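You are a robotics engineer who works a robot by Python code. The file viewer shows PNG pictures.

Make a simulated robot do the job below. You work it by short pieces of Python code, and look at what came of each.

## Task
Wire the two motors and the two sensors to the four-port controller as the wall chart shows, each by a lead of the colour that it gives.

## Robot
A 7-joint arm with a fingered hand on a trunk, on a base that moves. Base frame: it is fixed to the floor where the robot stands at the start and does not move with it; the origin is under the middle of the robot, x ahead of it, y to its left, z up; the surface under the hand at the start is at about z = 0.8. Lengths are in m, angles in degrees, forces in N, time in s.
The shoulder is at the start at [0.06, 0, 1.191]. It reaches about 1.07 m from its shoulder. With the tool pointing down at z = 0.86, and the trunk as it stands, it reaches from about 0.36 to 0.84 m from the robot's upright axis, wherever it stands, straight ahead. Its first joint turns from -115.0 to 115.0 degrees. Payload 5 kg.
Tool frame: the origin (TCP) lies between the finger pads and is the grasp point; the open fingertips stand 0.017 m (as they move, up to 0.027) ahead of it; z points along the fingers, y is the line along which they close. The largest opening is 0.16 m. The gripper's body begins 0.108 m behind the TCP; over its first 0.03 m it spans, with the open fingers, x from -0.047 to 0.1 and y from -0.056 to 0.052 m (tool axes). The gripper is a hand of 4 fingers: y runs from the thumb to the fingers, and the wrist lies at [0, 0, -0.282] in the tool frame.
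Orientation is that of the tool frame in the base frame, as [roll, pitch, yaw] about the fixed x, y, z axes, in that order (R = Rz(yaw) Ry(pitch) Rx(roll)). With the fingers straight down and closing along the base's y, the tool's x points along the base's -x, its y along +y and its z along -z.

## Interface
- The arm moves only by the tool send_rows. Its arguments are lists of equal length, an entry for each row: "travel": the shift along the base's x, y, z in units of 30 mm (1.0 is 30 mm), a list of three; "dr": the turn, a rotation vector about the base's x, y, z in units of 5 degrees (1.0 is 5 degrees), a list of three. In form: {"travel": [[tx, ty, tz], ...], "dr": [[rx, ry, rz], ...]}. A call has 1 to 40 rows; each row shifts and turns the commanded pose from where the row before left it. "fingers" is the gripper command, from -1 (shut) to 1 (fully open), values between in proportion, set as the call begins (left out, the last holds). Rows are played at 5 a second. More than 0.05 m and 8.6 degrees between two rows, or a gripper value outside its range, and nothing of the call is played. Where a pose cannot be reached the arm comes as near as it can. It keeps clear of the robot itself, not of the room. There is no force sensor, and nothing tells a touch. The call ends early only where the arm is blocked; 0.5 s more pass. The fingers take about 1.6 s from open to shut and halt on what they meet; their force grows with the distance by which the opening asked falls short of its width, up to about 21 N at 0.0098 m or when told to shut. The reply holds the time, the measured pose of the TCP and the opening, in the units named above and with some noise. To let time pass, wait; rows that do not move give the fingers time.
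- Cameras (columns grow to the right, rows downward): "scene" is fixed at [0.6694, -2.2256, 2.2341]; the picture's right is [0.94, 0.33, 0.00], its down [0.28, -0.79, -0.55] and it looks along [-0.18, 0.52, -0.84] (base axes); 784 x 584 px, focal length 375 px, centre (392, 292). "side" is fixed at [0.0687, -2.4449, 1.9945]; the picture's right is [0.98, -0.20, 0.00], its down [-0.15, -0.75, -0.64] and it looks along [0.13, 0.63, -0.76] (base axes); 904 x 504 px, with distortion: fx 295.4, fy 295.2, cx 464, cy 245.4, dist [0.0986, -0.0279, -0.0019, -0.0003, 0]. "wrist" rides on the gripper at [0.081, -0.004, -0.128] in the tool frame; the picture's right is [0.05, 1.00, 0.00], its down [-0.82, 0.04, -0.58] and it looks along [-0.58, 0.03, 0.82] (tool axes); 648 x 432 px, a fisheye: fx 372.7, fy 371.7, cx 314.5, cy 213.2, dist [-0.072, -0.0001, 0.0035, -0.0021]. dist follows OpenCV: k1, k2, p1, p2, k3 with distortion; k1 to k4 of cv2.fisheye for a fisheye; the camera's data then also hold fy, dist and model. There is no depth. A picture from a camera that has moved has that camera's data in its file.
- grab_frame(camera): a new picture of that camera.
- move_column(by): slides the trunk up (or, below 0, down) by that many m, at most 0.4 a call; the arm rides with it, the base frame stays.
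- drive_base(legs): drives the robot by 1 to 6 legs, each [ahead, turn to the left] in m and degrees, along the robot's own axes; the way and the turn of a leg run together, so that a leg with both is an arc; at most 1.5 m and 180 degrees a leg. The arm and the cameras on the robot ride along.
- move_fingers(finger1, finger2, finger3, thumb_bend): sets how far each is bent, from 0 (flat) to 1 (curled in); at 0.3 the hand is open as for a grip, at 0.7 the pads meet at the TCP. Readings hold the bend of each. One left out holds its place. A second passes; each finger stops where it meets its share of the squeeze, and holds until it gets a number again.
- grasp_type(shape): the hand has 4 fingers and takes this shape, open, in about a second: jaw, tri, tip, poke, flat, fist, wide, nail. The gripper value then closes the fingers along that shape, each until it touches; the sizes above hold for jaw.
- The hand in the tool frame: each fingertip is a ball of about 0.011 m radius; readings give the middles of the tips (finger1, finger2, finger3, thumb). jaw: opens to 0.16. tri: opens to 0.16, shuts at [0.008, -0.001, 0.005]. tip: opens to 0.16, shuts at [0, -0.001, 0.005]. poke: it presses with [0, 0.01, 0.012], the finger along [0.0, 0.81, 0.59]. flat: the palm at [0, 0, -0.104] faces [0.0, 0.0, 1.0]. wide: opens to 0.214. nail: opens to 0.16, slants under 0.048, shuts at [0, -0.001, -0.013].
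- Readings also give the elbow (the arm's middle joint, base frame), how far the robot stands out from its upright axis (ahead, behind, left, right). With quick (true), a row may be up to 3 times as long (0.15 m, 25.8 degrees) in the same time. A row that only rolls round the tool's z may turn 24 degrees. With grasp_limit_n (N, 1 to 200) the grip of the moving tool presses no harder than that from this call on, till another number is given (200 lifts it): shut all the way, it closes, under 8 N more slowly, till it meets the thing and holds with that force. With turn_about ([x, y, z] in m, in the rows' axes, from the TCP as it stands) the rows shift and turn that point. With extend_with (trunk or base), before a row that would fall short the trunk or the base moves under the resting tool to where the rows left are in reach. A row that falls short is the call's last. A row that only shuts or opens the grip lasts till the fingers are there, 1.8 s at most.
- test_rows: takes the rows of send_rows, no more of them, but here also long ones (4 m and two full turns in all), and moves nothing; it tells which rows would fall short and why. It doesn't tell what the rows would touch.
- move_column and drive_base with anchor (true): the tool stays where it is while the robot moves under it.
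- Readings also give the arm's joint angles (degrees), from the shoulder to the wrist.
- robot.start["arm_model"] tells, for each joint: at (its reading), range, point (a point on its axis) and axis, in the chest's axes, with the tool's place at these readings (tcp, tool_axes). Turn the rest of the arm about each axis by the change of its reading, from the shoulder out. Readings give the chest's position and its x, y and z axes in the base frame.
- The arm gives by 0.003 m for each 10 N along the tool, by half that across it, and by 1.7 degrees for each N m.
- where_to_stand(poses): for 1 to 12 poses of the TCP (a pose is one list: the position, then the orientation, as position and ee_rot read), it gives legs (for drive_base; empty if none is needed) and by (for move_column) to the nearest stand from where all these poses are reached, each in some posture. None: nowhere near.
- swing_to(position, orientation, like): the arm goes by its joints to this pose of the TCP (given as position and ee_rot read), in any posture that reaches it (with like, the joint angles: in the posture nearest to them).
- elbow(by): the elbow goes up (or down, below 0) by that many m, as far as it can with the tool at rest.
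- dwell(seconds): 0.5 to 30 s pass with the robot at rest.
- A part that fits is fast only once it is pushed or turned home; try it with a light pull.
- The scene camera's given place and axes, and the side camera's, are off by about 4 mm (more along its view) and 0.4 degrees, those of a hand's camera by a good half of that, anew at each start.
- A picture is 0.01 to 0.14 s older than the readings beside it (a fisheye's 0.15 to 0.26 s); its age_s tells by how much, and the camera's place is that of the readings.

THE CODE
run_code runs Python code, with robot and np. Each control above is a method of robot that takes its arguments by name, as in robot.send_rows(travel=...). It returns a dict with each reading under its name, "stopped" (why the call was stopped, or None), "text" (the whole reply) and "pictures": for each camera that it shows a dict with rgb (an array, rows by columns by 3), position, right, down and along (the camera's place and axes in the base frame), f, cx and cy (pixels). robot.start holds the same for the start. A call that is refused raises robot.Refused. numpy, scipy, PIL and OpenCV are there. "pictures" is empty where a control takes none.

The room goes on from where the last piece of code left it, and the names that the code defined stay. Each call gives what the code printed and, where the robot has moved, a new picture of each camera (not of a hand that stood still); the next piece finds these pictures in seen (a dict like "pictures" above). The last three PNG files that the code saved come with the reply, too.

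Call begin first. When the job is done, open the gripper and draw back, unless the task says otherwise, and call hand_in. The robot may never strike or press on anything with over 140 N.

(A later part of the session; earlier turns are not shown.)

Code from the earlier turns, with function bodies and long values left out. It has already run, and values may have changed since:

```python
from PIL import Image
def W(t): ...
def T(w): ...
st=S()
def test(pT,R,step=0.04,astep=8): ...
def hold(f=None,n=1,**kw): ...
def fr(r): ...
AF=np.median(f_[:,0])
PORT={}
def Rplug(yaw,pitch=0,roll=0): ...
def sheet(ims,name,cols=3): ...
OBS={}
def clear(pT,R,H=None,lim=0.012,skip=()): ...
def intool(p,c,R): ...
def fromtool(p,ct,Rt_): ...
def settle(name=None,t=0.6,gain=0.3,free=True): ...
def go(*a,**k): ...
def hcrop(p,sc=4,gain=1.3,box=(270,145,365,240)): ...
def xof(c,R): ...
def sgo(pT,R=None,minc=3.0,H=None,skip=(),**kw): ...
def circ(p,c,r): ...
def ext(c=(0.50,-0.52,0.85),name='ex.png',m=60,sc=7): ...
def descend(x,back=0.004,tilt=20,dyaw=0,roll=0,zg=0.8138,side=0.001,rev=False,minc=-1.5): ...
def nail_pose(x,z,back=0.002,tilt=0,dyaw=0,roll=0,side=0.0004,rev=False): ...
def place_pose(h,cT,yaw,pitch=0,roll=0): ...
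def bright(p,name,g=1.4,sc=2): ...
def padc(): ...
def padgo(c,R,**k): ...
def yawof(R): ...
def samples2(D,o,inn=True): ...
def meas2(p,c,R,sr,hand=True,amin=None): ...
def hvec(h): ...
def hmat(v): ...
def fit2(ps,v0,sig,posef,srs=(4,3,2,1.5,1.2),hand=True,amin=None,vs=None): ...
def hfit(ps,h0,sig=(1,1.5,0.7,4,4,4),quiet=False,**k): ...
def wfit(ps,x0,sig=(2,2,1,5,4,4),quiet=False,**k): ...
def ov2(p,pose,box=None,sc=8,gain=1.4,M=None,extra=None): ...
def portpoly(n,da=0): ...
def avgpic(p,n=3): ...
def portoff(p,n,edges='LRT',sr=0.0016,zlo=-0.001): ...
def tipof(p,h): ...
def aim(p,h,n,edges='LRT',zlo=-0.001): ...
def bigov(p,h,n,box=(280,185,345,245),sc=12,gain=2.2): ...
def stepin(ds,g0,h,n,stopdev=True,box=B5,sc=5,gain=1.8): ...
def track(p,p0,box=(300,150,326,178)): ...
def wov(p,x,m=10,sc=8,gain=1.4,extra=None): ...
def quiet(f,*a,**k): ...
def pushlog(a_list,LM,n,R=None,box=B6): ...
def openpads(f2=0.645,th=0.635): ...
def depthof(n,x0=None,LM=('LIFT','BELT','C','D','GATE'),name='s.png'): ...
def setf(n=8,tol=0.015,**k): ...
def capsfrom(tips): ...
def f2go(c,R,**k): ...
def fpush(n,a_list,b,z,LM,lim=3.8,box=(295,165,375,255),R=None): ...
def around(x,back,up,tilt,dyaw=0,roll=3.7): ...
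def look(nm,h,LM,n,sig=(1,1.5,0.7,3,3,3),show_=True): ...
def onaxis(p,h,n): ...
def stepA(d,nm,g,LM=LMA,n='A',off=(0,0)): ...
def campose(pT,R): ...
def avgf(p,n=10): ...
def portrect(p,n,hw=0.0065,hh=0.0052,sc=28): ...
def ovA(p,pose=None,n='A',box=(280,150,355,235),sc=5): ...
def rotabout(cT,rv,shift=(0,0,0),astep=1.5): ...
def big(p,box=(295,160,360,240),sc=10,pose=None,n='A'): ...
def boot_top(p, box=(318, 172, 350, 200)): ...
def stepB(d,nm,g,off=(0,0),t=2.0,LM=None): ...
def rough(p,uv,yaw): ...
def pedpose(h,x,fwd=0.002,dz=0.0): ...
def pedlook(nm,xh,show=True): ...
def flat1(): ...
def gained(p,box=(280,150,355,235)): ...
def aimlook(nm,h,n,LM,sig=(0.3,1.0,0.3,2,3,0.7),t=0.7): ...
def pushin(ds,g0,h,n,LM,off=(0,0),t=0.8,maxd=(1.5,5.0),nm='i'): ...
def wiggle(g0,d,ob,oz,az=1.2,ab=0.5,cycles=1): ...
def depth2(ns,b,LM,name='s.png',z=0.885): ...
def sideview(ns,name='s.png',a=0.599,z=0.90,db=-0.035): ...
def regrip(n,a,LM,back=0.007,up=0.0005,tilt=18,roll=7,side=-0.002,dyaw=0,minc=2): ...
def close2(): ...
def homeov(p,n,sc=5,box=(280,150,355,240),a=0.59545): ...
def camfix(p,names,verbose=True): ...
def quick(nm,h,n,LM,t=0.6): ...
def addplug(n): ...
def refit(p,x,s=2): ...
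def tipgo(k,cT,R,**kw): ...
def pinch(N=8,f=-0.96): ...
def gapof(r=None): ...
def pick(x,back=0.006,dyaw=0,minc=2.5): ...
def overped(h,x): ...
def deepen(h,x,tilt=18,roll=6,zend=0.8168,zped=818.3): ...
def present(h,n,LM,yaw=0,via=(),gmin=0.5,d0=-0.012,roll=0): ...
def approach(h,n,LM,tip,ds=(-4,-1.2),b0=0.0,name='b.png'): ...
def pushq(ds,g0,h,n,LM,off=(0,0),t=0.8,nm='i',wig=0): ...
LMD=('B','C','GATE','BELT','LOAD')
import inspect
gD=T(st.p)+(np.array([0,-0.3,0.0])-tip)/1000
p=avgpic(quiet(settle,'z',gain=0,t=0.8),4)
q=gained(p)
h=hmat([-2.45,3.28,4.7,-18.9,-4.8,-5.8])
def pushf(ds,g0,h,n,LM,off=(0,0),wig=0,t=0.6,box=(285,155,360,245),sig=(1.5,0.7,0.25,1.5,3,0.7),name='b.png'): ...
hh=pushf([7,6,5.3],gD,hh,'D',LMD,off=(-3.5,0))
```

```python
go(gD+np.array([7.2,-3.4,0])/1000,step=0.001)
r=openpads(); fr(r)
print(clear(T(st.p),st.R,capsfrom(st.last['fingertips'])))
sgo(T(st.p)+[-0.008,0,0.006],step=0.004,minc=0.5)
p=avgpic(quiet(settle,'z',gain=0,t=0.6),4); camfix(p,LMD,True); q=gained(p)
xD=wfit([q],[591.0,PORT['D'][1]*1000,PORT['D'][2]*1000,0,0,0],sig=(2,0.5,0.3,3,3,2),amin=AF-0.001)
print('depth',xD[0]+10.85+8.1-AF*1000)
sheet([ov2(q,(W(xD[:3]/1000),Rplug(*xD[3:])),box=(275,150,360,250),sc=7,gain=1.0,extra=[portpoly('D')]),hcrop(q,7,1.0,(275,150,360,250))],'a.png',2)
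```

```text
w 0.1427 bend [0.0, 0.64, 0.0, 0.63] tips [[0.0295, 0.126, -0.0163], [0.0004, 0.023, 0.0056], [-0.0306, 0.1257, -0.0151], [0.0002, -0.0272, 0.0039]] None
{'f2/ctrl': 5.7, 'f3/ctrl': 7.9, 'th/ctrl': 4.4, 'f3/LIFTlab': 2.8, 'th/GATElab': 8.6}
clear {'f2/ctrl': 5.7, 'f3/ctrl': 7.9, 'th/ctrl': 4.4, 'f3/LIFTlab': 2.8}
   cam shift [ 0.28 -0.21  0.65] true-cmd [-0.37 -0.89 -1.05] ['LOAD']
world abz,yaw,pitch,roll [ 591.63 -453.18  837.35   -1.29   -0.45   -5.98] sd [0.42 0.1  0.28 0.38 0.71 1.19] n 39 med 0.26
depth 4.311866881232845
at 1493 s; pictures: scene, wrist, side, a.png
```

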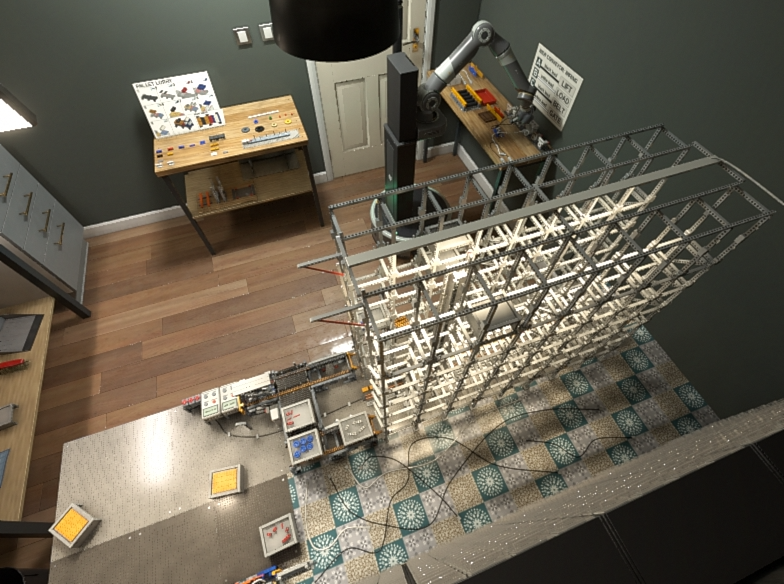

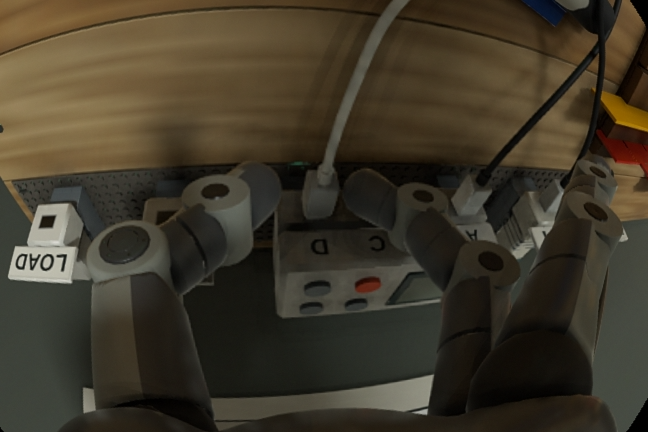

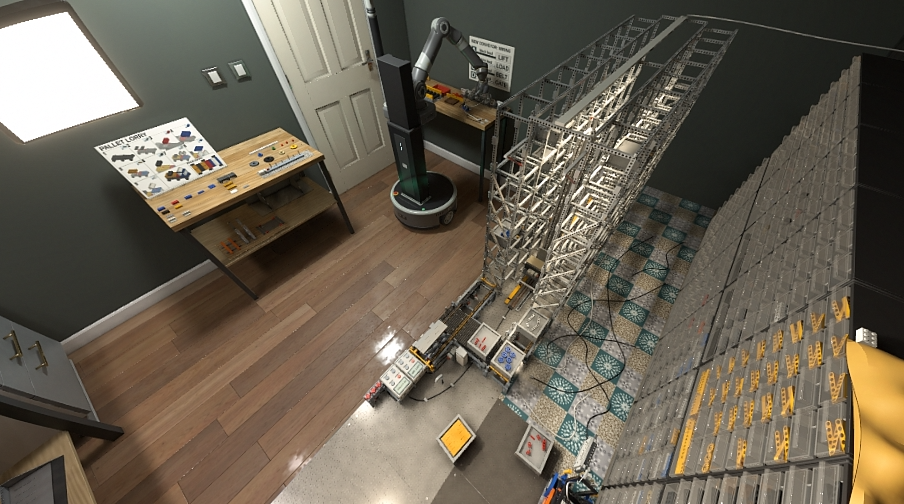

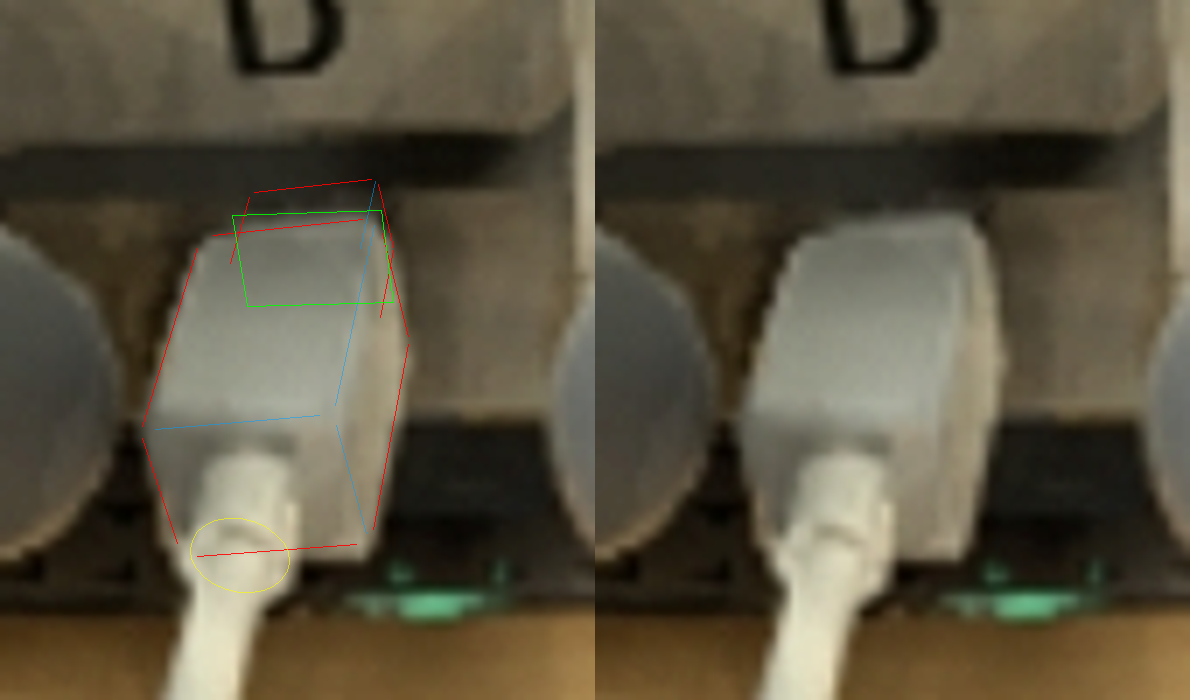

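```python
xD=np.array([591.3,PORT['D'][1]*1000+0.1,PORT['D'][2]*1000+0.1,-0.7,0,0])
tf_=np.array(st.last['fingertips']); topen=tf_.copy(); topen[1]=[0,0.0245,0.006]; topen[3]=[0,-0.0265,0.004]
tcl=tf_.copy(); tcl[1]=[0,0.017,0.005]; tcl[3]=[0,-0.019,0.003]
Hd=capsfrom(tcl); Hdo=capsfrom(topen)
def dpose(x,back,tilt,roll,dyaw=0,mid=(0,-0.001,0.005)):
    c,Rh=around(x,back,0,tilt,roll=roll,dyaw=dyaw); c=c-[0,0.0005,0]; return c-T(Rh@np.array(mid)),Rh
for tilt,roll in ((18,47),(25,47),(18,52),(10,47)):
    g,R=dpose(xD,0.0055,tilt,roll); print(tilt,roll,'D open',clear(g,R,Hdo))
    for a in (587,595.45):
        xb=np.array([a,PORT['B'][1]*1000,PORT['B'][2]*1000,0,0,0]); g,R=dpose(xb,0.0055,tilt,roll); print('    B',a,clear(g,R,Hd))
    print('    B open',clear(g,R,Hdo))
print([k for k in OBS])
```

```text
18 47 D open {'th/table': 4.0, 'f2/ctrl': 8.9, 'th/ctrl': 8.0}
    B 587 {'th/table': 9.9, 'f2/plA': 1.4, 'f2/btA': 5.3}
    B 595.45 {'th/table': 9.9, 'f2/ctrl': 5.3, 'th/ctrl': 3.9, 'f2/plA': 1.0, 'f2/btA': 6.1}
    B open {'th/table': 3.8, 'th/plate': 10.2, 'f2/ctrl': 5.0, 'th/ctrl': 3.6, 'f2/plA': 2.2, 'f2/btA': 6.6}
25 47 D open {'th/table': 4.0, 'f2/ctrl': 8.8, 'th/ctrl': 8.1}
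    B 587 {'th/table': 9.9, 'f2/plA': 1.4, 'f2/btA': 5.3}
    B 595.45 {'th/table': 9.9, 'f2/ctrl': 5.3, 'th/ctrl': 4.2, 'f2/plA': 1.0, 'f2/btA': 6.1}
    B open {'th/table': 3.8, 'th/plate': 10.3, 'f2/ctrl': 4.9, 'th/ctrl': 3.7, 'f2/plA': 2.2, 'f2/btA': 6.7}
18 52 D open {'th/table': 2.5, 'f2/ctrl': 9.0, 'th/ctrl': 8.0}
    B 587 {'th/table': 8.8, 'f2/plA': 2.9, 'f2/btA': 6.8}
    B 595.45 {'th/table': 8.8, 'f2/ctrl': 5.3, 'th/ctrl': 3.9, 'f2/plA': 2.5, 'f2/btA': 7.6}
    B open {'th/table': 2.3, 'th/plate': 9.4, 'f2/ctrl': 5.0, 'th/ctrl': 3.6, 'f2/plA': 4.1, 'f2/btA': 8.6}
10 47 D open {'th/table': 4.0, 'f2/ctrl': 9.1, 'th/ctrl': 7.9}
    B 587 {'th/table': 10.0, 'f2/plA': 1.4, 'f2/btA': 5.3}
    B 595.45 {'th/table': 10.0, 'f2/ctrl': 5.3, 'th/ctrl': 3.7, 'f2/plA': 1.0, 'f2/btA': 6.1}
    B open {'th/table': 3.8, 'th/plate': 10.1, 'f2/ctrl': 5.1, 'th/ctrl': 3.5, 'f2/plA': 2.1, 'f2/btA': 6.5}
['table', 'wall', 'sidewall', 'plate', 'ctrl', 'buttons', 'BELT', 'BELTlab', 'BELTbody', 'LIFT', 'LIFTlab', 'LIFTbody', 'GATE', 'GATElab', 'GATEbody', 'LOAD', 'LOADlab', 'LOADbody', 'red', 'redtab', 'yel', 'yeltab', 'pallet', 'roller', 'tray', 'conv', 'clearbox', 'blue', 'axle', 'cradle', 'plA', 'btA', 'plLIFT', 'btLIFT']
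at 1493 s; pictures: none, as the robot has not moved
```

```python
sgo(T(st.p)+[-0.01,0,0.03],step=0.01,minc=1)
r=hold(-0.66,3,grasp_limit_n=200); fr(r)
st.last=robot.move_fingers(finger1=0,finger3=0); flat1()
g,R=dpose(xD,0.0055,18,51); zt=T(R@np.array([0,0,1.0]))
print(test(g-zt*0.03,R)[:400])
sgo(g-zt*0.035+[-0.005,0,0.012],R,step=0.015,astep=5,minc=3)
sgo(g-zt*0.022,R,step=0.008,minc=3)
p=avgpic(settle('dg0',t=0.8),3); q=gained(p)
sheet([ov2(q,(W(xD[:3]/1000),Rplug(*xD[3:])),box=(260,120,370,250),sc=5,gain=1.0,extra=[portpoly('D'),portpoly('C'),portpoly('B')])],'a.png',1)
for n in 'BC': print(n,portoff(q,n,'LRTB',sr=0.002,zlo=-0.003))
```

```text
w 0.0287 bend [0.0, 0.63, 0.01, 0.63] tips [[0.0298, 0.1249, -0.0146], [-0.0003, 0.0245, 0.0059], [-0.0298, 0.1249, -0.0151], [0.0002, -0.0272, 0.0039]] None
w 0.1424 bend [0.0, 0.63, 0.0, 0.63] tips [[0.0291, 0.1258, -0.0161], [-0.0003, 0.0245, 0.0059], [-0.03, 0.1258, -0.0162], [0.0002, -0.0272, 0.0039]] None
every row is in reach
fingertips at the last pose, as now bent (base frame): [[0.674, 0.03, 0.96], [0.737, 0.009, 0.873], [0.728, 0.055, 0.972], [0.757, -0.017, 0.835]]
dg0 T [ 0.5765 -0.4725  0.854 ] dev [-1.4 -0.1  0.1] rot [-0.2 -0.3  0.1] f2 [-0.0003, 0.0245, 0.0059] th [0.0002, -0.0272, 0.0039] J [31, 54, -9, 85, -92, -88, 52]
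B {'L': (-1.24, 145), 'R': (-1.1, 162), 'T': (0.32, 184), 'B': (0.32, 171)}
C {'L': (-1.08, 179), 'R': (-0.86, 179), 'T': (0.37, 217), 'B': (0.36, 194)}
at 1500 s; pictures: scene, wrist, side, a.png
```

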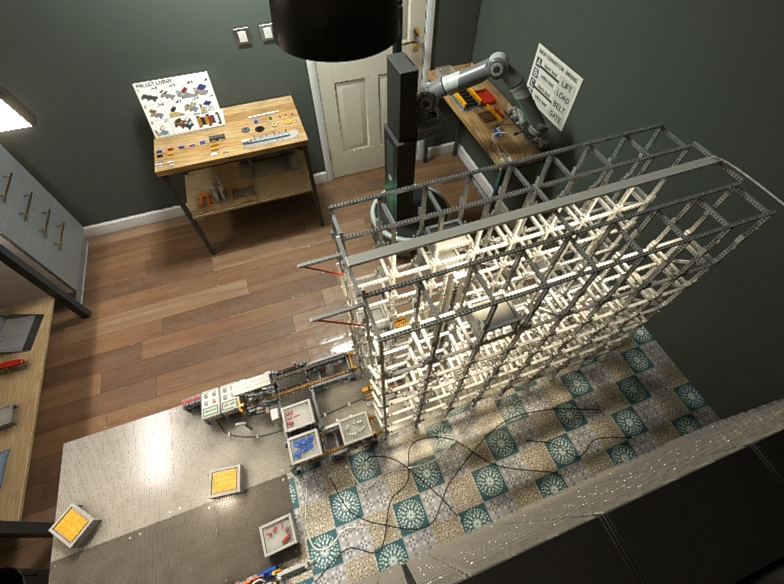

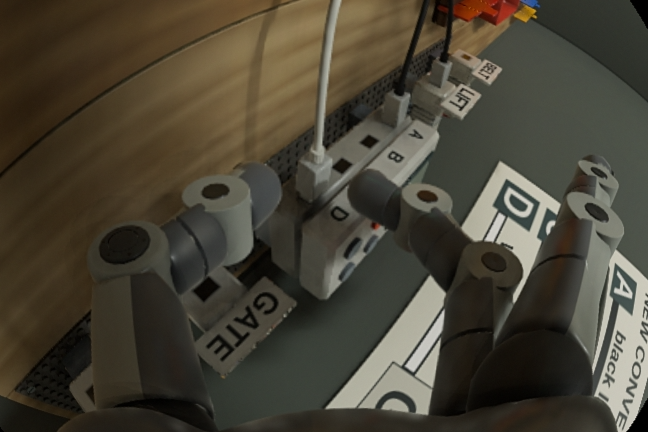

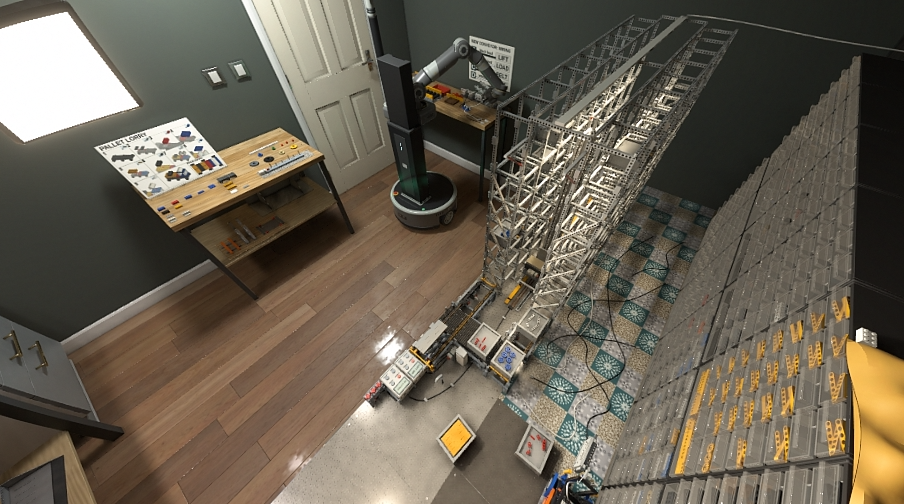

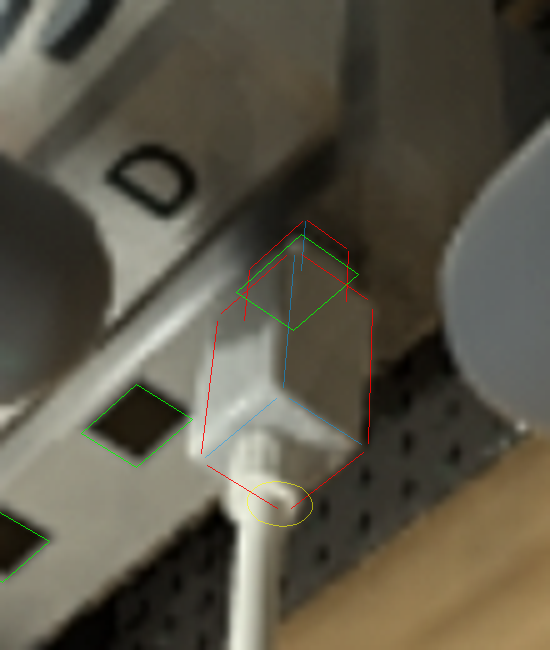

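```python
LMX=('B','C','GATE','BELT','LOAD')
camfix(p,LMX); q=gained(p)
x2=wfit([q],xD,sig=(1,0.7,0.5,2,2,2),amin=AF-0.001); ims=[ov2(q,(W(x2[:3]/1000),Rplug(*x2[3:])),box=(270,130,360,240),sc=5,gain=1.0,extra=[portpoly('D'),portpoly('C')])]
g,R=dpose(x2,0.0055,18,51)
off=T(p['tcp']-st.p)
sgo(g-off-zt*0.008,R,step=0.005,minc=1.5)
p=avgpic(settle('dg1',t=0.8,gain=0),3); camfix(p,LMX); q=gained(p)
x3=wfit([q],x2,sig=(1,0.7,0.5,2,2,2),amin=AF-0.001); ims.append(ov2(q,(W(x3[:3]/1000),Rplug(*x3[3:])),box=(270,140,360,250),sc=5,gain=1.0,extra=[portpoly('D'),portpoly('C')]))
print('h',np.round(hvec(intool(p,W(x3[:3]/1000),Rplug(*x3[3:]))),1))
sheet(ims,'b.png',2)
```

```text
cam shift [-0.04  0.41 -0.01] true-cmd [-1.    0.32  0.03] ['B', 'C', 'GATE', 'BELT']
world abz,yaw,pitch,roll [ 590.98 -452.95  837.44   -1.96   -1.81    1.64] sd [0.56 0.36 0.29 0.77 0.66 1.52] n 31 med 0.18
clear {'th/table': 7.7}
dg1 T [ 0.5825 -0.4625  0.8459] dev [ 0.2 -1.  -0.6] rot [-0.1 -0.3  0.1] f2 [-0.0003, 0.0245, 0.0059] th [0.0002, -0.0272, 0.0039] J [30, 54, -9, 85, -92, -87, 54]
   cam shift [-0.28  0.5  -0.53] true-cmd [-0.09 -0.49 -1.15] ['B', 'GATE', 'BELT']
world abz,yaw,pitch,roll [ 590.71 -453.24  838.07   -2.54   -3.29    4.6 ] sd [0.55 0.33 0.27 0.57 0.45 1.3 ] n 35 med 0.23
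h [ -4.2   0.7  13.6 -18.6  -1.8 -46.3]
at 1502 s; pictures: scene, wrist, side, b.png
```

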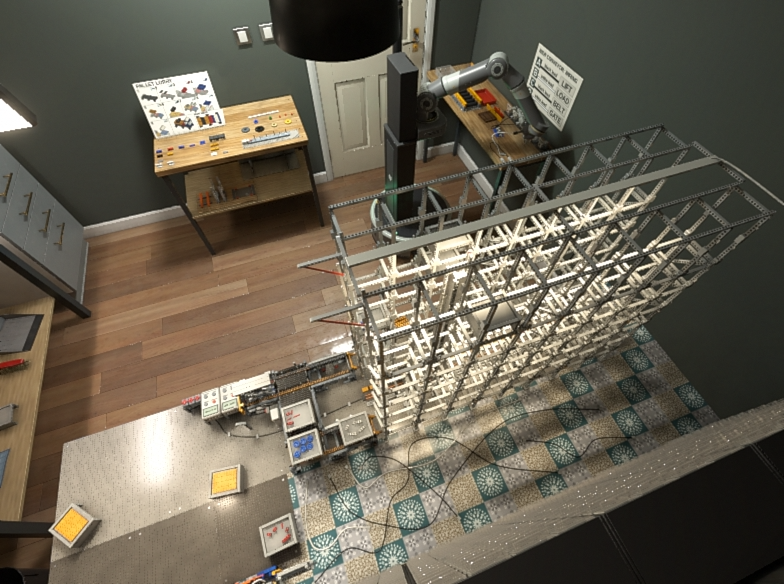

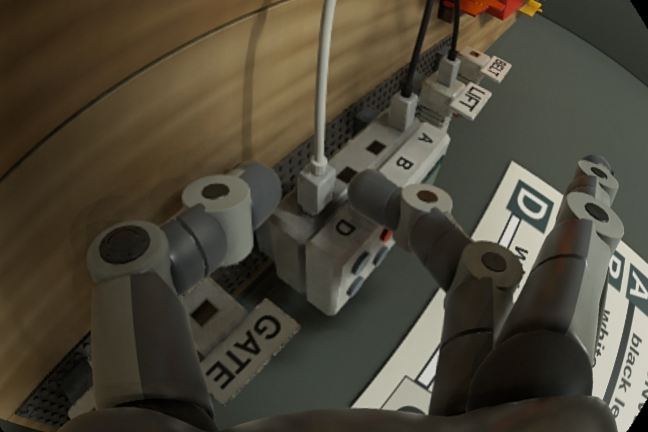

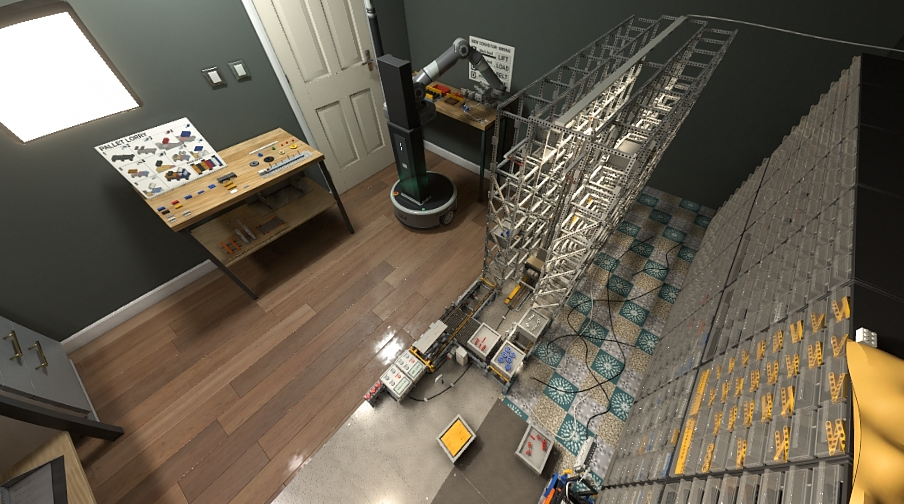

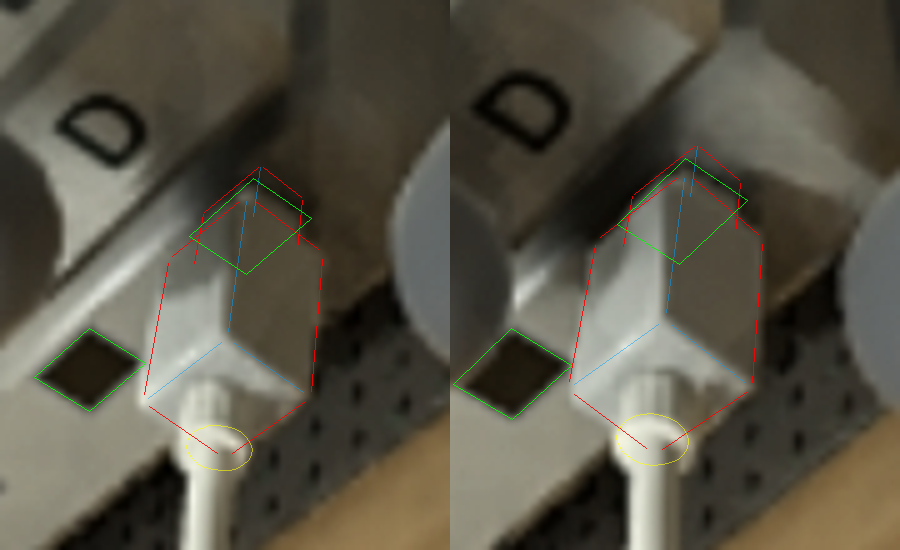

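```python
xD=np.array([590.9,-453.1,837.7,-1.5,-2.0,2.0])
g,R_=dpose(xD,0.0055,18,49); R=st.R
c=g+T(R_@np.array([0,-0.001,0.005])); g=c-T(R@np.array([0,-0.001,0.005]))
sgo(g-T(p['tcp']-st.p),R,step=0.003,minc=1.0)
for k in range(3):
    p=avgpic(quiet(settle,'dg2',t=0.7,gain=0),2); camfix(p,LMX); e=g-T(p['tcp']); print('err',np.round(e*1000,2))
    if np.abs(e).max()<0.0005: break
    go(T(st.p)+np.clip(e*0.8,-0.002,0.002),step=0.002)
q=gained(p); hd0=hfit([q],intool(p,W(xD[:3]/1000),Rplug(*xD[3:])),sig=(0.7,0.7,0.5,2,2,2),amin=AF-0.001)
ims=[ov2(q,fromtool(p,*hd0),box=(270,140,360,250),sc=6,gain=1.0,extra=[portpoly('D'),portpoly('C')])]
sheet(ims,'a.png',1); print(np.round(xof(*fromtool(p,*hd0)),1))
```

```text
clear {'th/table': 4.4}
   cam shift [0.13 1.89 0.69] true-cmd [0.72 0.33 0.69] ['B', 'C', 'BELT']
err [-0.81 -0.82 -1.84]
   cam shift [ 0.33  1.39 -0.57] true-cmd [-0.28  0.23  1.02] ['B', 'BELT']
err [ 0.84 -0.07 -0.7 ]
   cam shift [-0.1   1.13  0.22] true-cmd [-0.41  0.7   0.19] ['B', 'BELT']
err [ 0.3  -0.49  0.69]
hand xyz,pitch,yaw,roll [ -5.64  -0.39   5.51 -19.    -1.72 -45.65] sd [0.31 0.05 0.41 0.61 0.35 1.33] n 39 med 0.29
[ 590.7 -453.2  838.3   -2.2   -3.5    5.2]
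at 1506 s; pictures: scene, wrist, side, a.png
```

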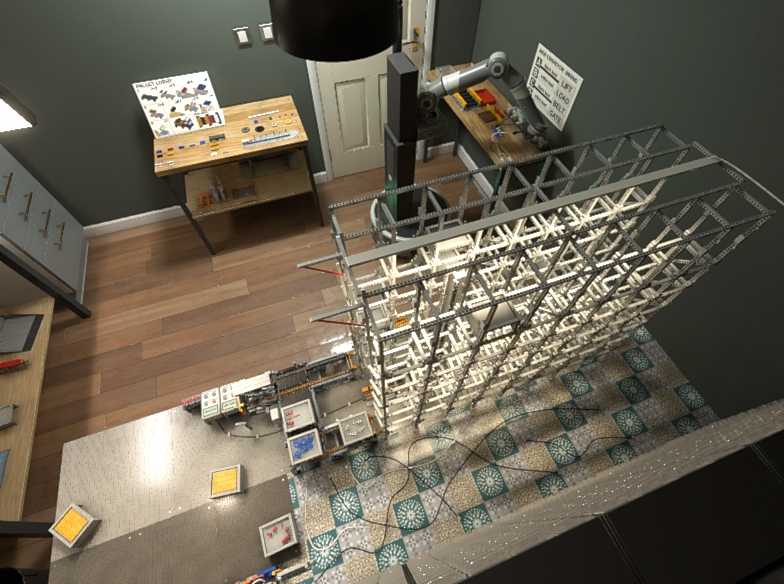

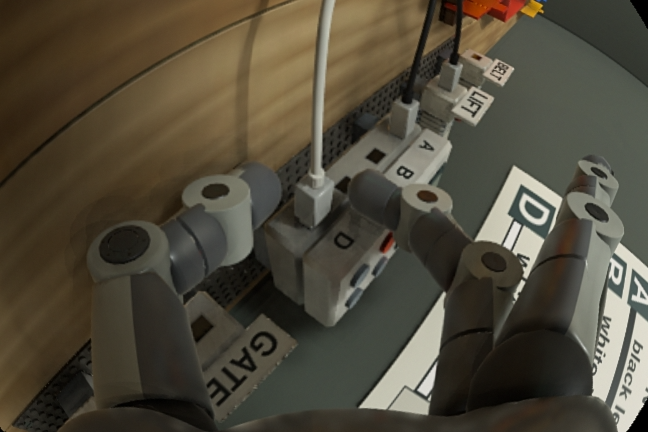

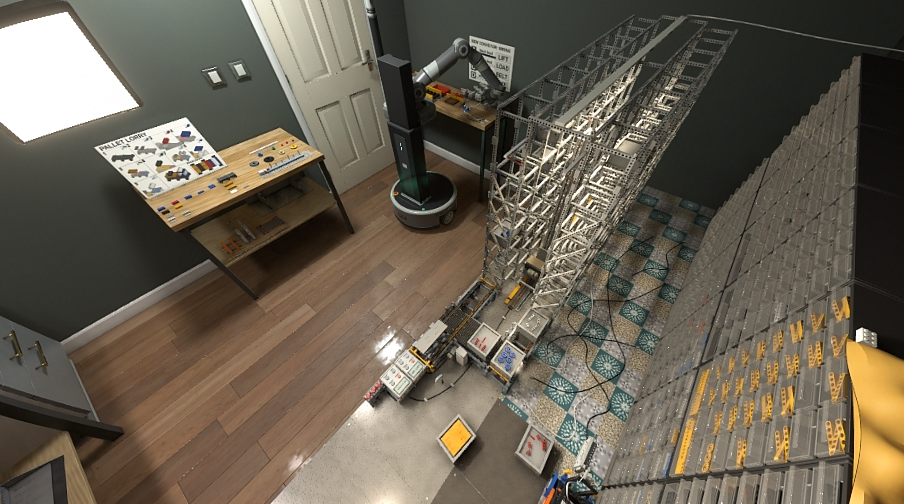

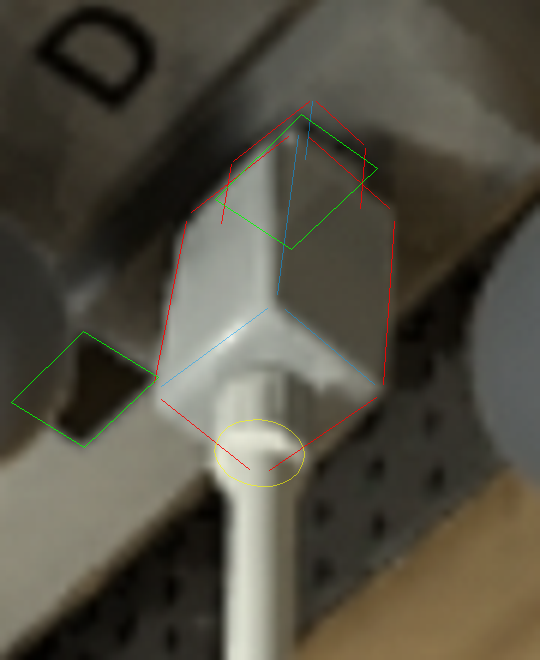

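```python
yt=T(st.R@np.array([0,1.0,0]))
go(T(st.p)-zt*0.0006+yt*0.0004,step=0.001)
p0=avgpic(quiet(settle,'dg2',t=0.7,gain=0),2); camfix(p0,LMX); g_free=T(st.p).copy()
pinch(9)
p=avgpic(quiet(settle,'dg3',t=0.7,gain=0),3); camfix(p,LMX); q=gained(p); print('gap',gapof())
hd=hfit([q],hd0,sig=(0.7,1.0,0.7,2,2,3),amin=AF-0.001); print(np.round(xof(*fromtool(p,*hd)),1))
sheet([ov2(q,fromtool(p,*hd),box=(270,140,360,250),sc=6,gain=1.0,extra=[portpoly('D'),portpoly('C')]),hcrop(q,6,1.0,(270,140,360,250))],'b.png',2)
```

```text
cam shift [-0.    0.93  0.4 ] true-cmd [-0.9   0.84 -0.09] ['B', 'BELT']
w 0.0139 bend [0.12, 0.67, 0.11, 0.66] tips [[0.0298, 0.1119, -0.0048], [0.0, 0.0169, 0.006], [-0.0302, 0.1144, -0.0068], [0.0, -0.0192, 0.0034]] None
w 0.1139 bend [0.16, 0.67, 0.14, 0.66] tips [[0.0303, 0.1058, 0.0001], [0.0, 0.0169, 0.006], [-0.03, 0.1089, -0.0023], [0.0, -0.0192, 0.0034]] None
   cam shift [0.17 1.01 0.11] true-cmd [-0.7   0.91 -0.57] ['B', 'BELT']
gap 12.1
hand xyz,pitch,yaw,roll [ -5.28  -0.11   5.78 -19.28  -2.79 -48.2 ] sd [0.39 0.06 0.54 0.6  0.33 1.29] n 28 med 0.12
[ 590.2 -453.1  838.8   -2.6   -4.6    2.8]
at 1516 s; pictures: scene, wrist, side, b.png
```

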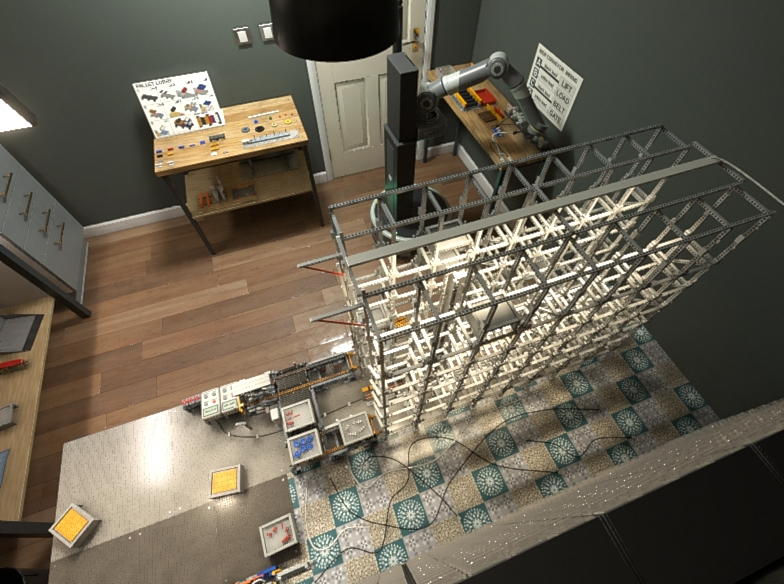

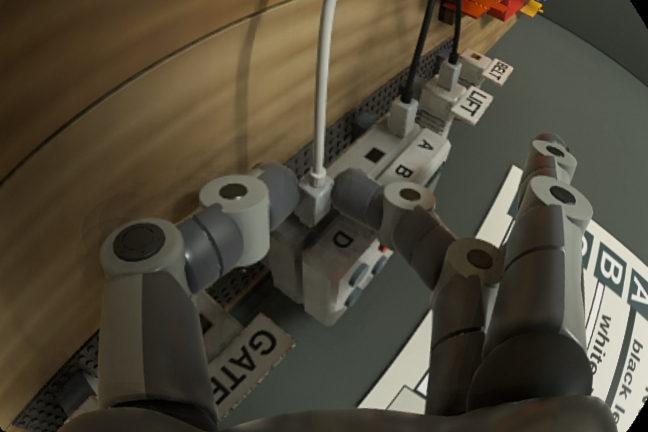

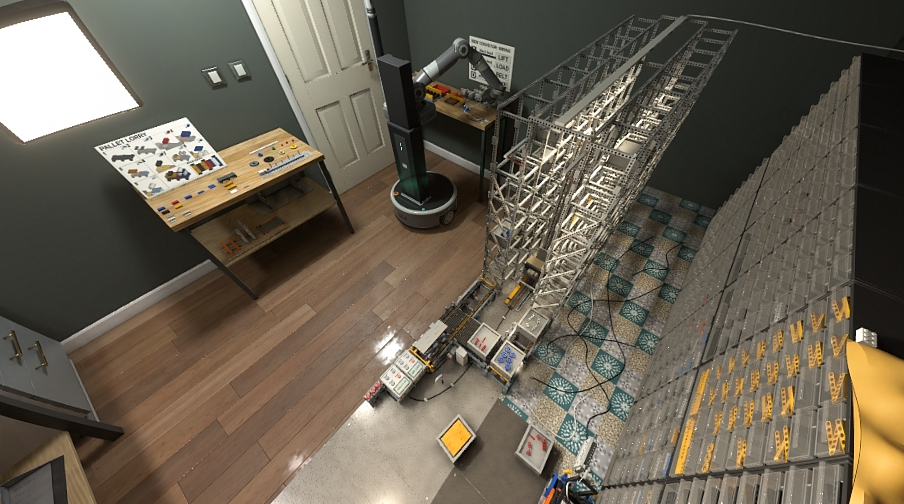

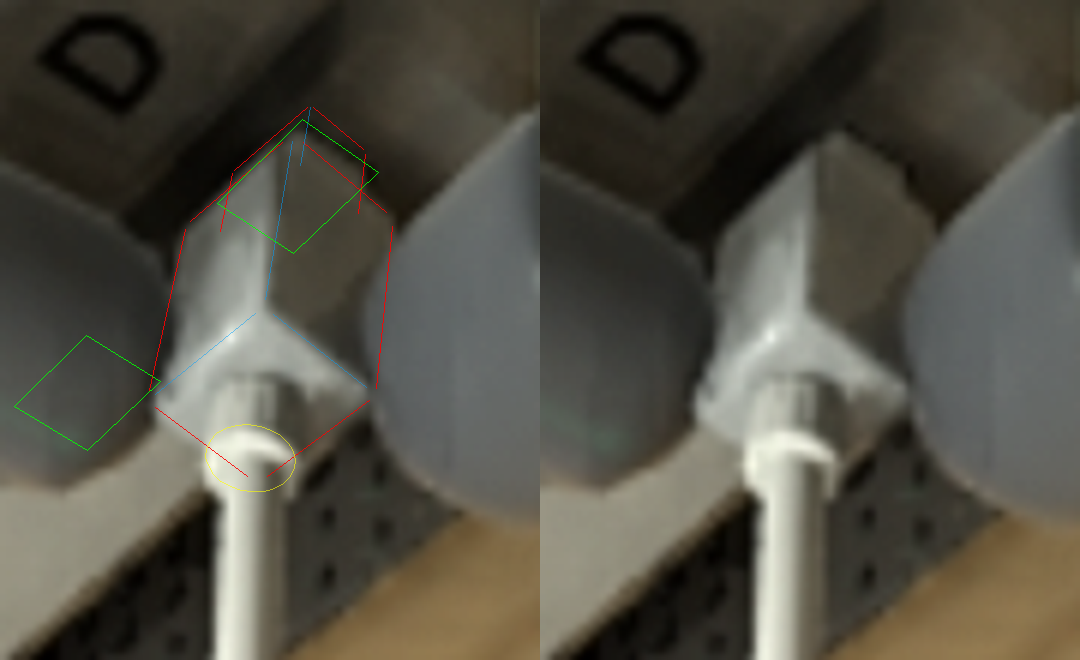

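```python
BXD=(270,140,360,250)
def lookh(h,n,LM,sig=(0.5,0.8,0.5,3,3,4),t=0.5,nf=2,box=BXD,sc=4,tag=''):
    p=avgpic(quiet(settle,'lh',gain=0,t=t),nf); camfix(p,LM,False); q=gained(p)
    hh=hfit([q],h,sig=sig,amin=AF-0.001,srs=(4,3,2,1.5,1.2),quiet=True); x=xof(*fromtool(p,*hh)); tip=(tipof(p,hh)-PORT[n])*1000
    print(tag,'give',np.round(T(p['tcp']-st.p)*1000,1),'tip',np.round(tip,1),'ypr',np.round(x[3:],1),'h',np.round(hvec(hh),1),'gap',gapof(),camfix.used)
    lookh.im=ov2(q,fromtool(p,*hh),box=box,sc=sc,gain=1.0,extra=[portpoly(k) for k in 'BCD']); lookh.p=p; lookh.tip=tip; return hh
ims=[]; g1=T(st.p).copy(); hh=hd
for d in (-2.5,-5,-9):
    go(g1+np.array([d,0,0])/1000,step=0.001); hh=lookh(hh,'D',LMX,tag=d); ims.append(lookh.im)
sheet(ims,'a.png',4)
```

```text
-2.5 give [ 0.9  0.8 -0. ] tip [ 1.9 -0.9  0.9] ypr [-2.5 -4.7  2.2] h [ -5.4  -0.3   5.6 -19.6  -2.8 -48.7] gap 12.1 ['B', 'BELT']
-5 give [-0.1 -0.4  0. ] tip [-1.4 -1.5  0.7] ypr [-1.  -6.7 -2.5] h [ -5.6   0.1   5.4 -21.9  -3.4 -53.4] gap 6.5 ['B', 'BELT']
-9 give [0.1 0.4 0.7] tip [-5.2  1.2  2.5] ypr [ 2.1 -5.8 -4.7] h [ -5.5   1.4   5.6 -23.8  -0.8 -55.8] gap 6.5 ['B', 'BELT']
at 1520 s; pictures: scene, wrist, side, a.png
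```

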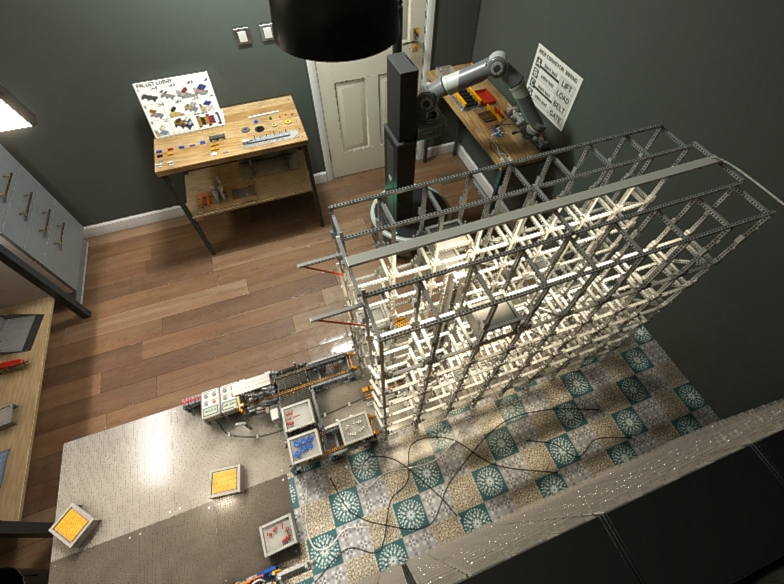

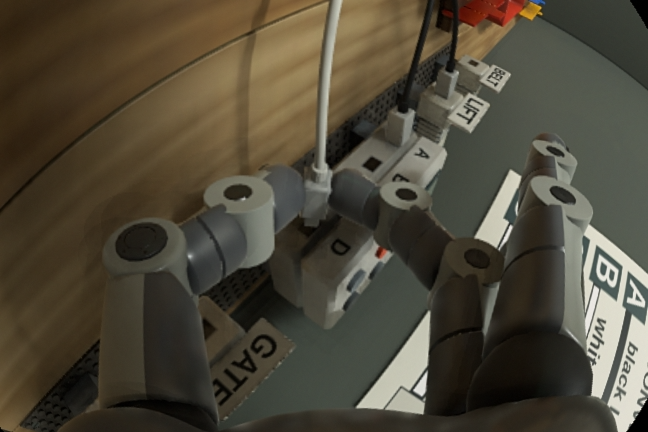

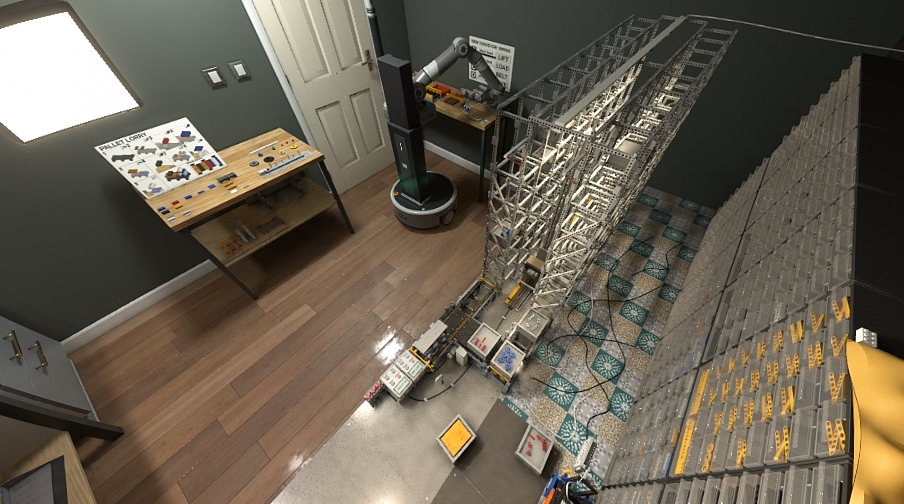

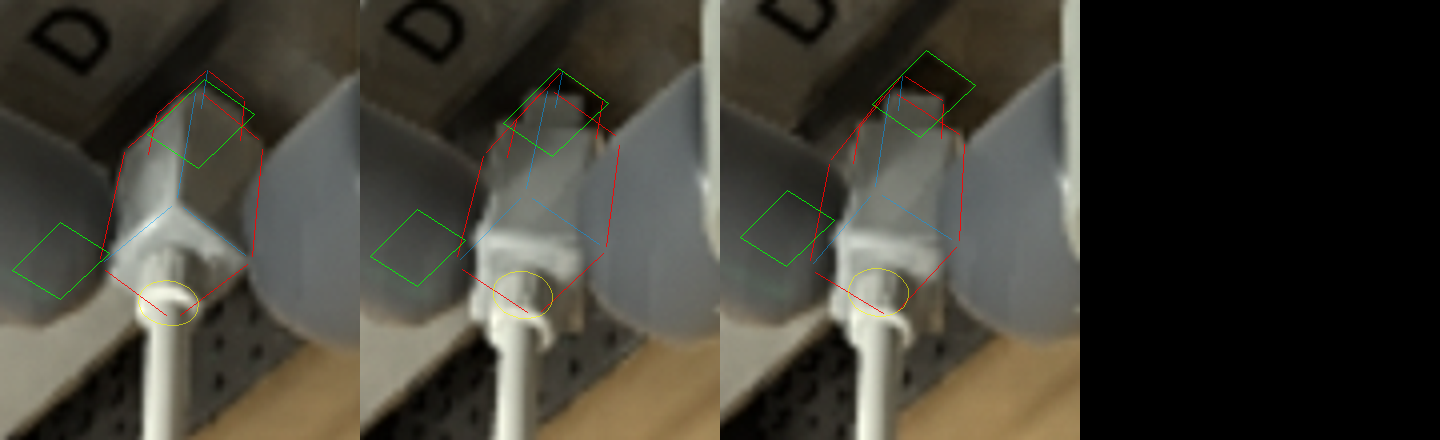

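```python
p=avgpic(quiet(settle,'m',gain=0,t=0.5),4); q=gained(p)
hv=hfit([q],hmat([-5.3,0,5.5,-19,0,-96]),sig=(1,1.5,1,6,5,6),srs=(5,4,3,2,1.5,1.2)); print(np.round(xof(*fromtool(p,*hv)),1), gapof(), st.last['bend'])
im=Image.fromarray(q['rgb'].astype(np.uint8)).crop((80,120,620,420)).resize((1620,900),Image.LANCZOS); im.save('a.png')
sheet([ov2(q,fromtool(p,*hv),box=BXD,sc=6,gain=1.0),hcrop(q,6,1.0,BXD)],'b.png',2)
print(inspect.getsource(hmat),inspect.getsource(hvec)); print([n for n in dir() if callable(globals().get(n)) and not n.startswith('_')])
```

```text
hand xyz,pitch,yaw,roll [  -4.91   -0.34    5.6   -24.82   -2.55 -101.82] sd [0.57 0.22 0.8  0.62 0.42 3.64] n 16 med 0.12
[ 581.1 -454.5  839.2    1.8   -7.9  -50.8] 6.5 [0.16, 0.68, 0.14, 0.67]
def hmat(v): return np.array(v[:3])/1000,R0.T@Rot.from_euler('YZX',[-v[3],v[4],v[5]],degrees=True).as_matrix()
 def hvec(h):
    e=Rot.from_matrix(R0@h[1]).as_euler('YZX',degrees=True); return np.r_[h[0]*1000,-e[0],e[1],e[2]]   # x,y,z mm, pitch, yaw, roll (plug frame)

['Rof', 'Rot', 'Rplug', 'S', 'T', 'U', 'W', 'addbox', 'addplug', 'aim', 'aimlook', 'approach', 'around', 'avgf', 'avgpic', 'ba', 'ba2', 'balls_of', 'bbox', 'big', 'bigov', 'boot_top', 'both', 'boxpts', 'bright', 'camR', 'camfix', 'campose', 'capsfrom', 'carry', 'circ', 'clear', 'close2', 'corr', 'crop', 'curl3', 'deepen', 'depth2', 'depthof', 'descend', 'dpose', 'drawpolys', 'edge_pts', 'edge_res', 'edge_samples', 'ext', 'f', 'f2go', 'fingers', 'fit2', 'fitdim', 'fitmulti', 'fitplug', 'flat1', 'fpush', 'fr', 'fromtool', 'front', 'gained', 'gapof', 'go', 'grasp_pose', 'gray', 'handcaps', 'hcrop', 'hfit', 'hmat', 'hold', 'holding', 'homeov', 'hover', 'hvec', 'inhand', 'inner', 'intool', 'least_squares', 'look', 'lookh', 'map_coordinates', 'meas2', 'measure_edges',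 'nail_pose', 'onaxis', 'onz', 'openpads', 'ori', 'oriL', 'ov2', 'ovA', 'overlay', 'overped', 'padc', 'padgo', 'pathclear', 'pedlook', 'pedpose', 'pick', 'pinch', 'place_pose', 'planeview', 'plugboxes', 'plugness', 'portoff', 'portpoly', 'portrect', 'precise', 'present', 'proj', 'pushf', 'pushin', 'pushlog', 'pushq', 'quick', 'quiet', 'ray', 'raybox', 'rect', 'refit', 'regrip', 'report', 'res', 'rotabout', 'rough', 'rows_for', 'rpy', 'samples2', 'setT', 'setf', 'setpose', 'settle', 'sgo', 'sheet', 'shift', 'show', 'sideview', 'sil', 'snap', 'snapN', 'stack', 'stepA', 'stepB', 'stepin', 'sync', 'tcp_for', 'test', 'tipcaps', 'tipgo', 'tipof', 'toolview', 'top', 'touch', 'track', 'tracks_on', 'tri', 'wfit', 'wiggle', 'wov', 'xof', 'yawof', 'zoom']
at 1520 s; pictures: scene, wrist, side, a.png, b.png
```

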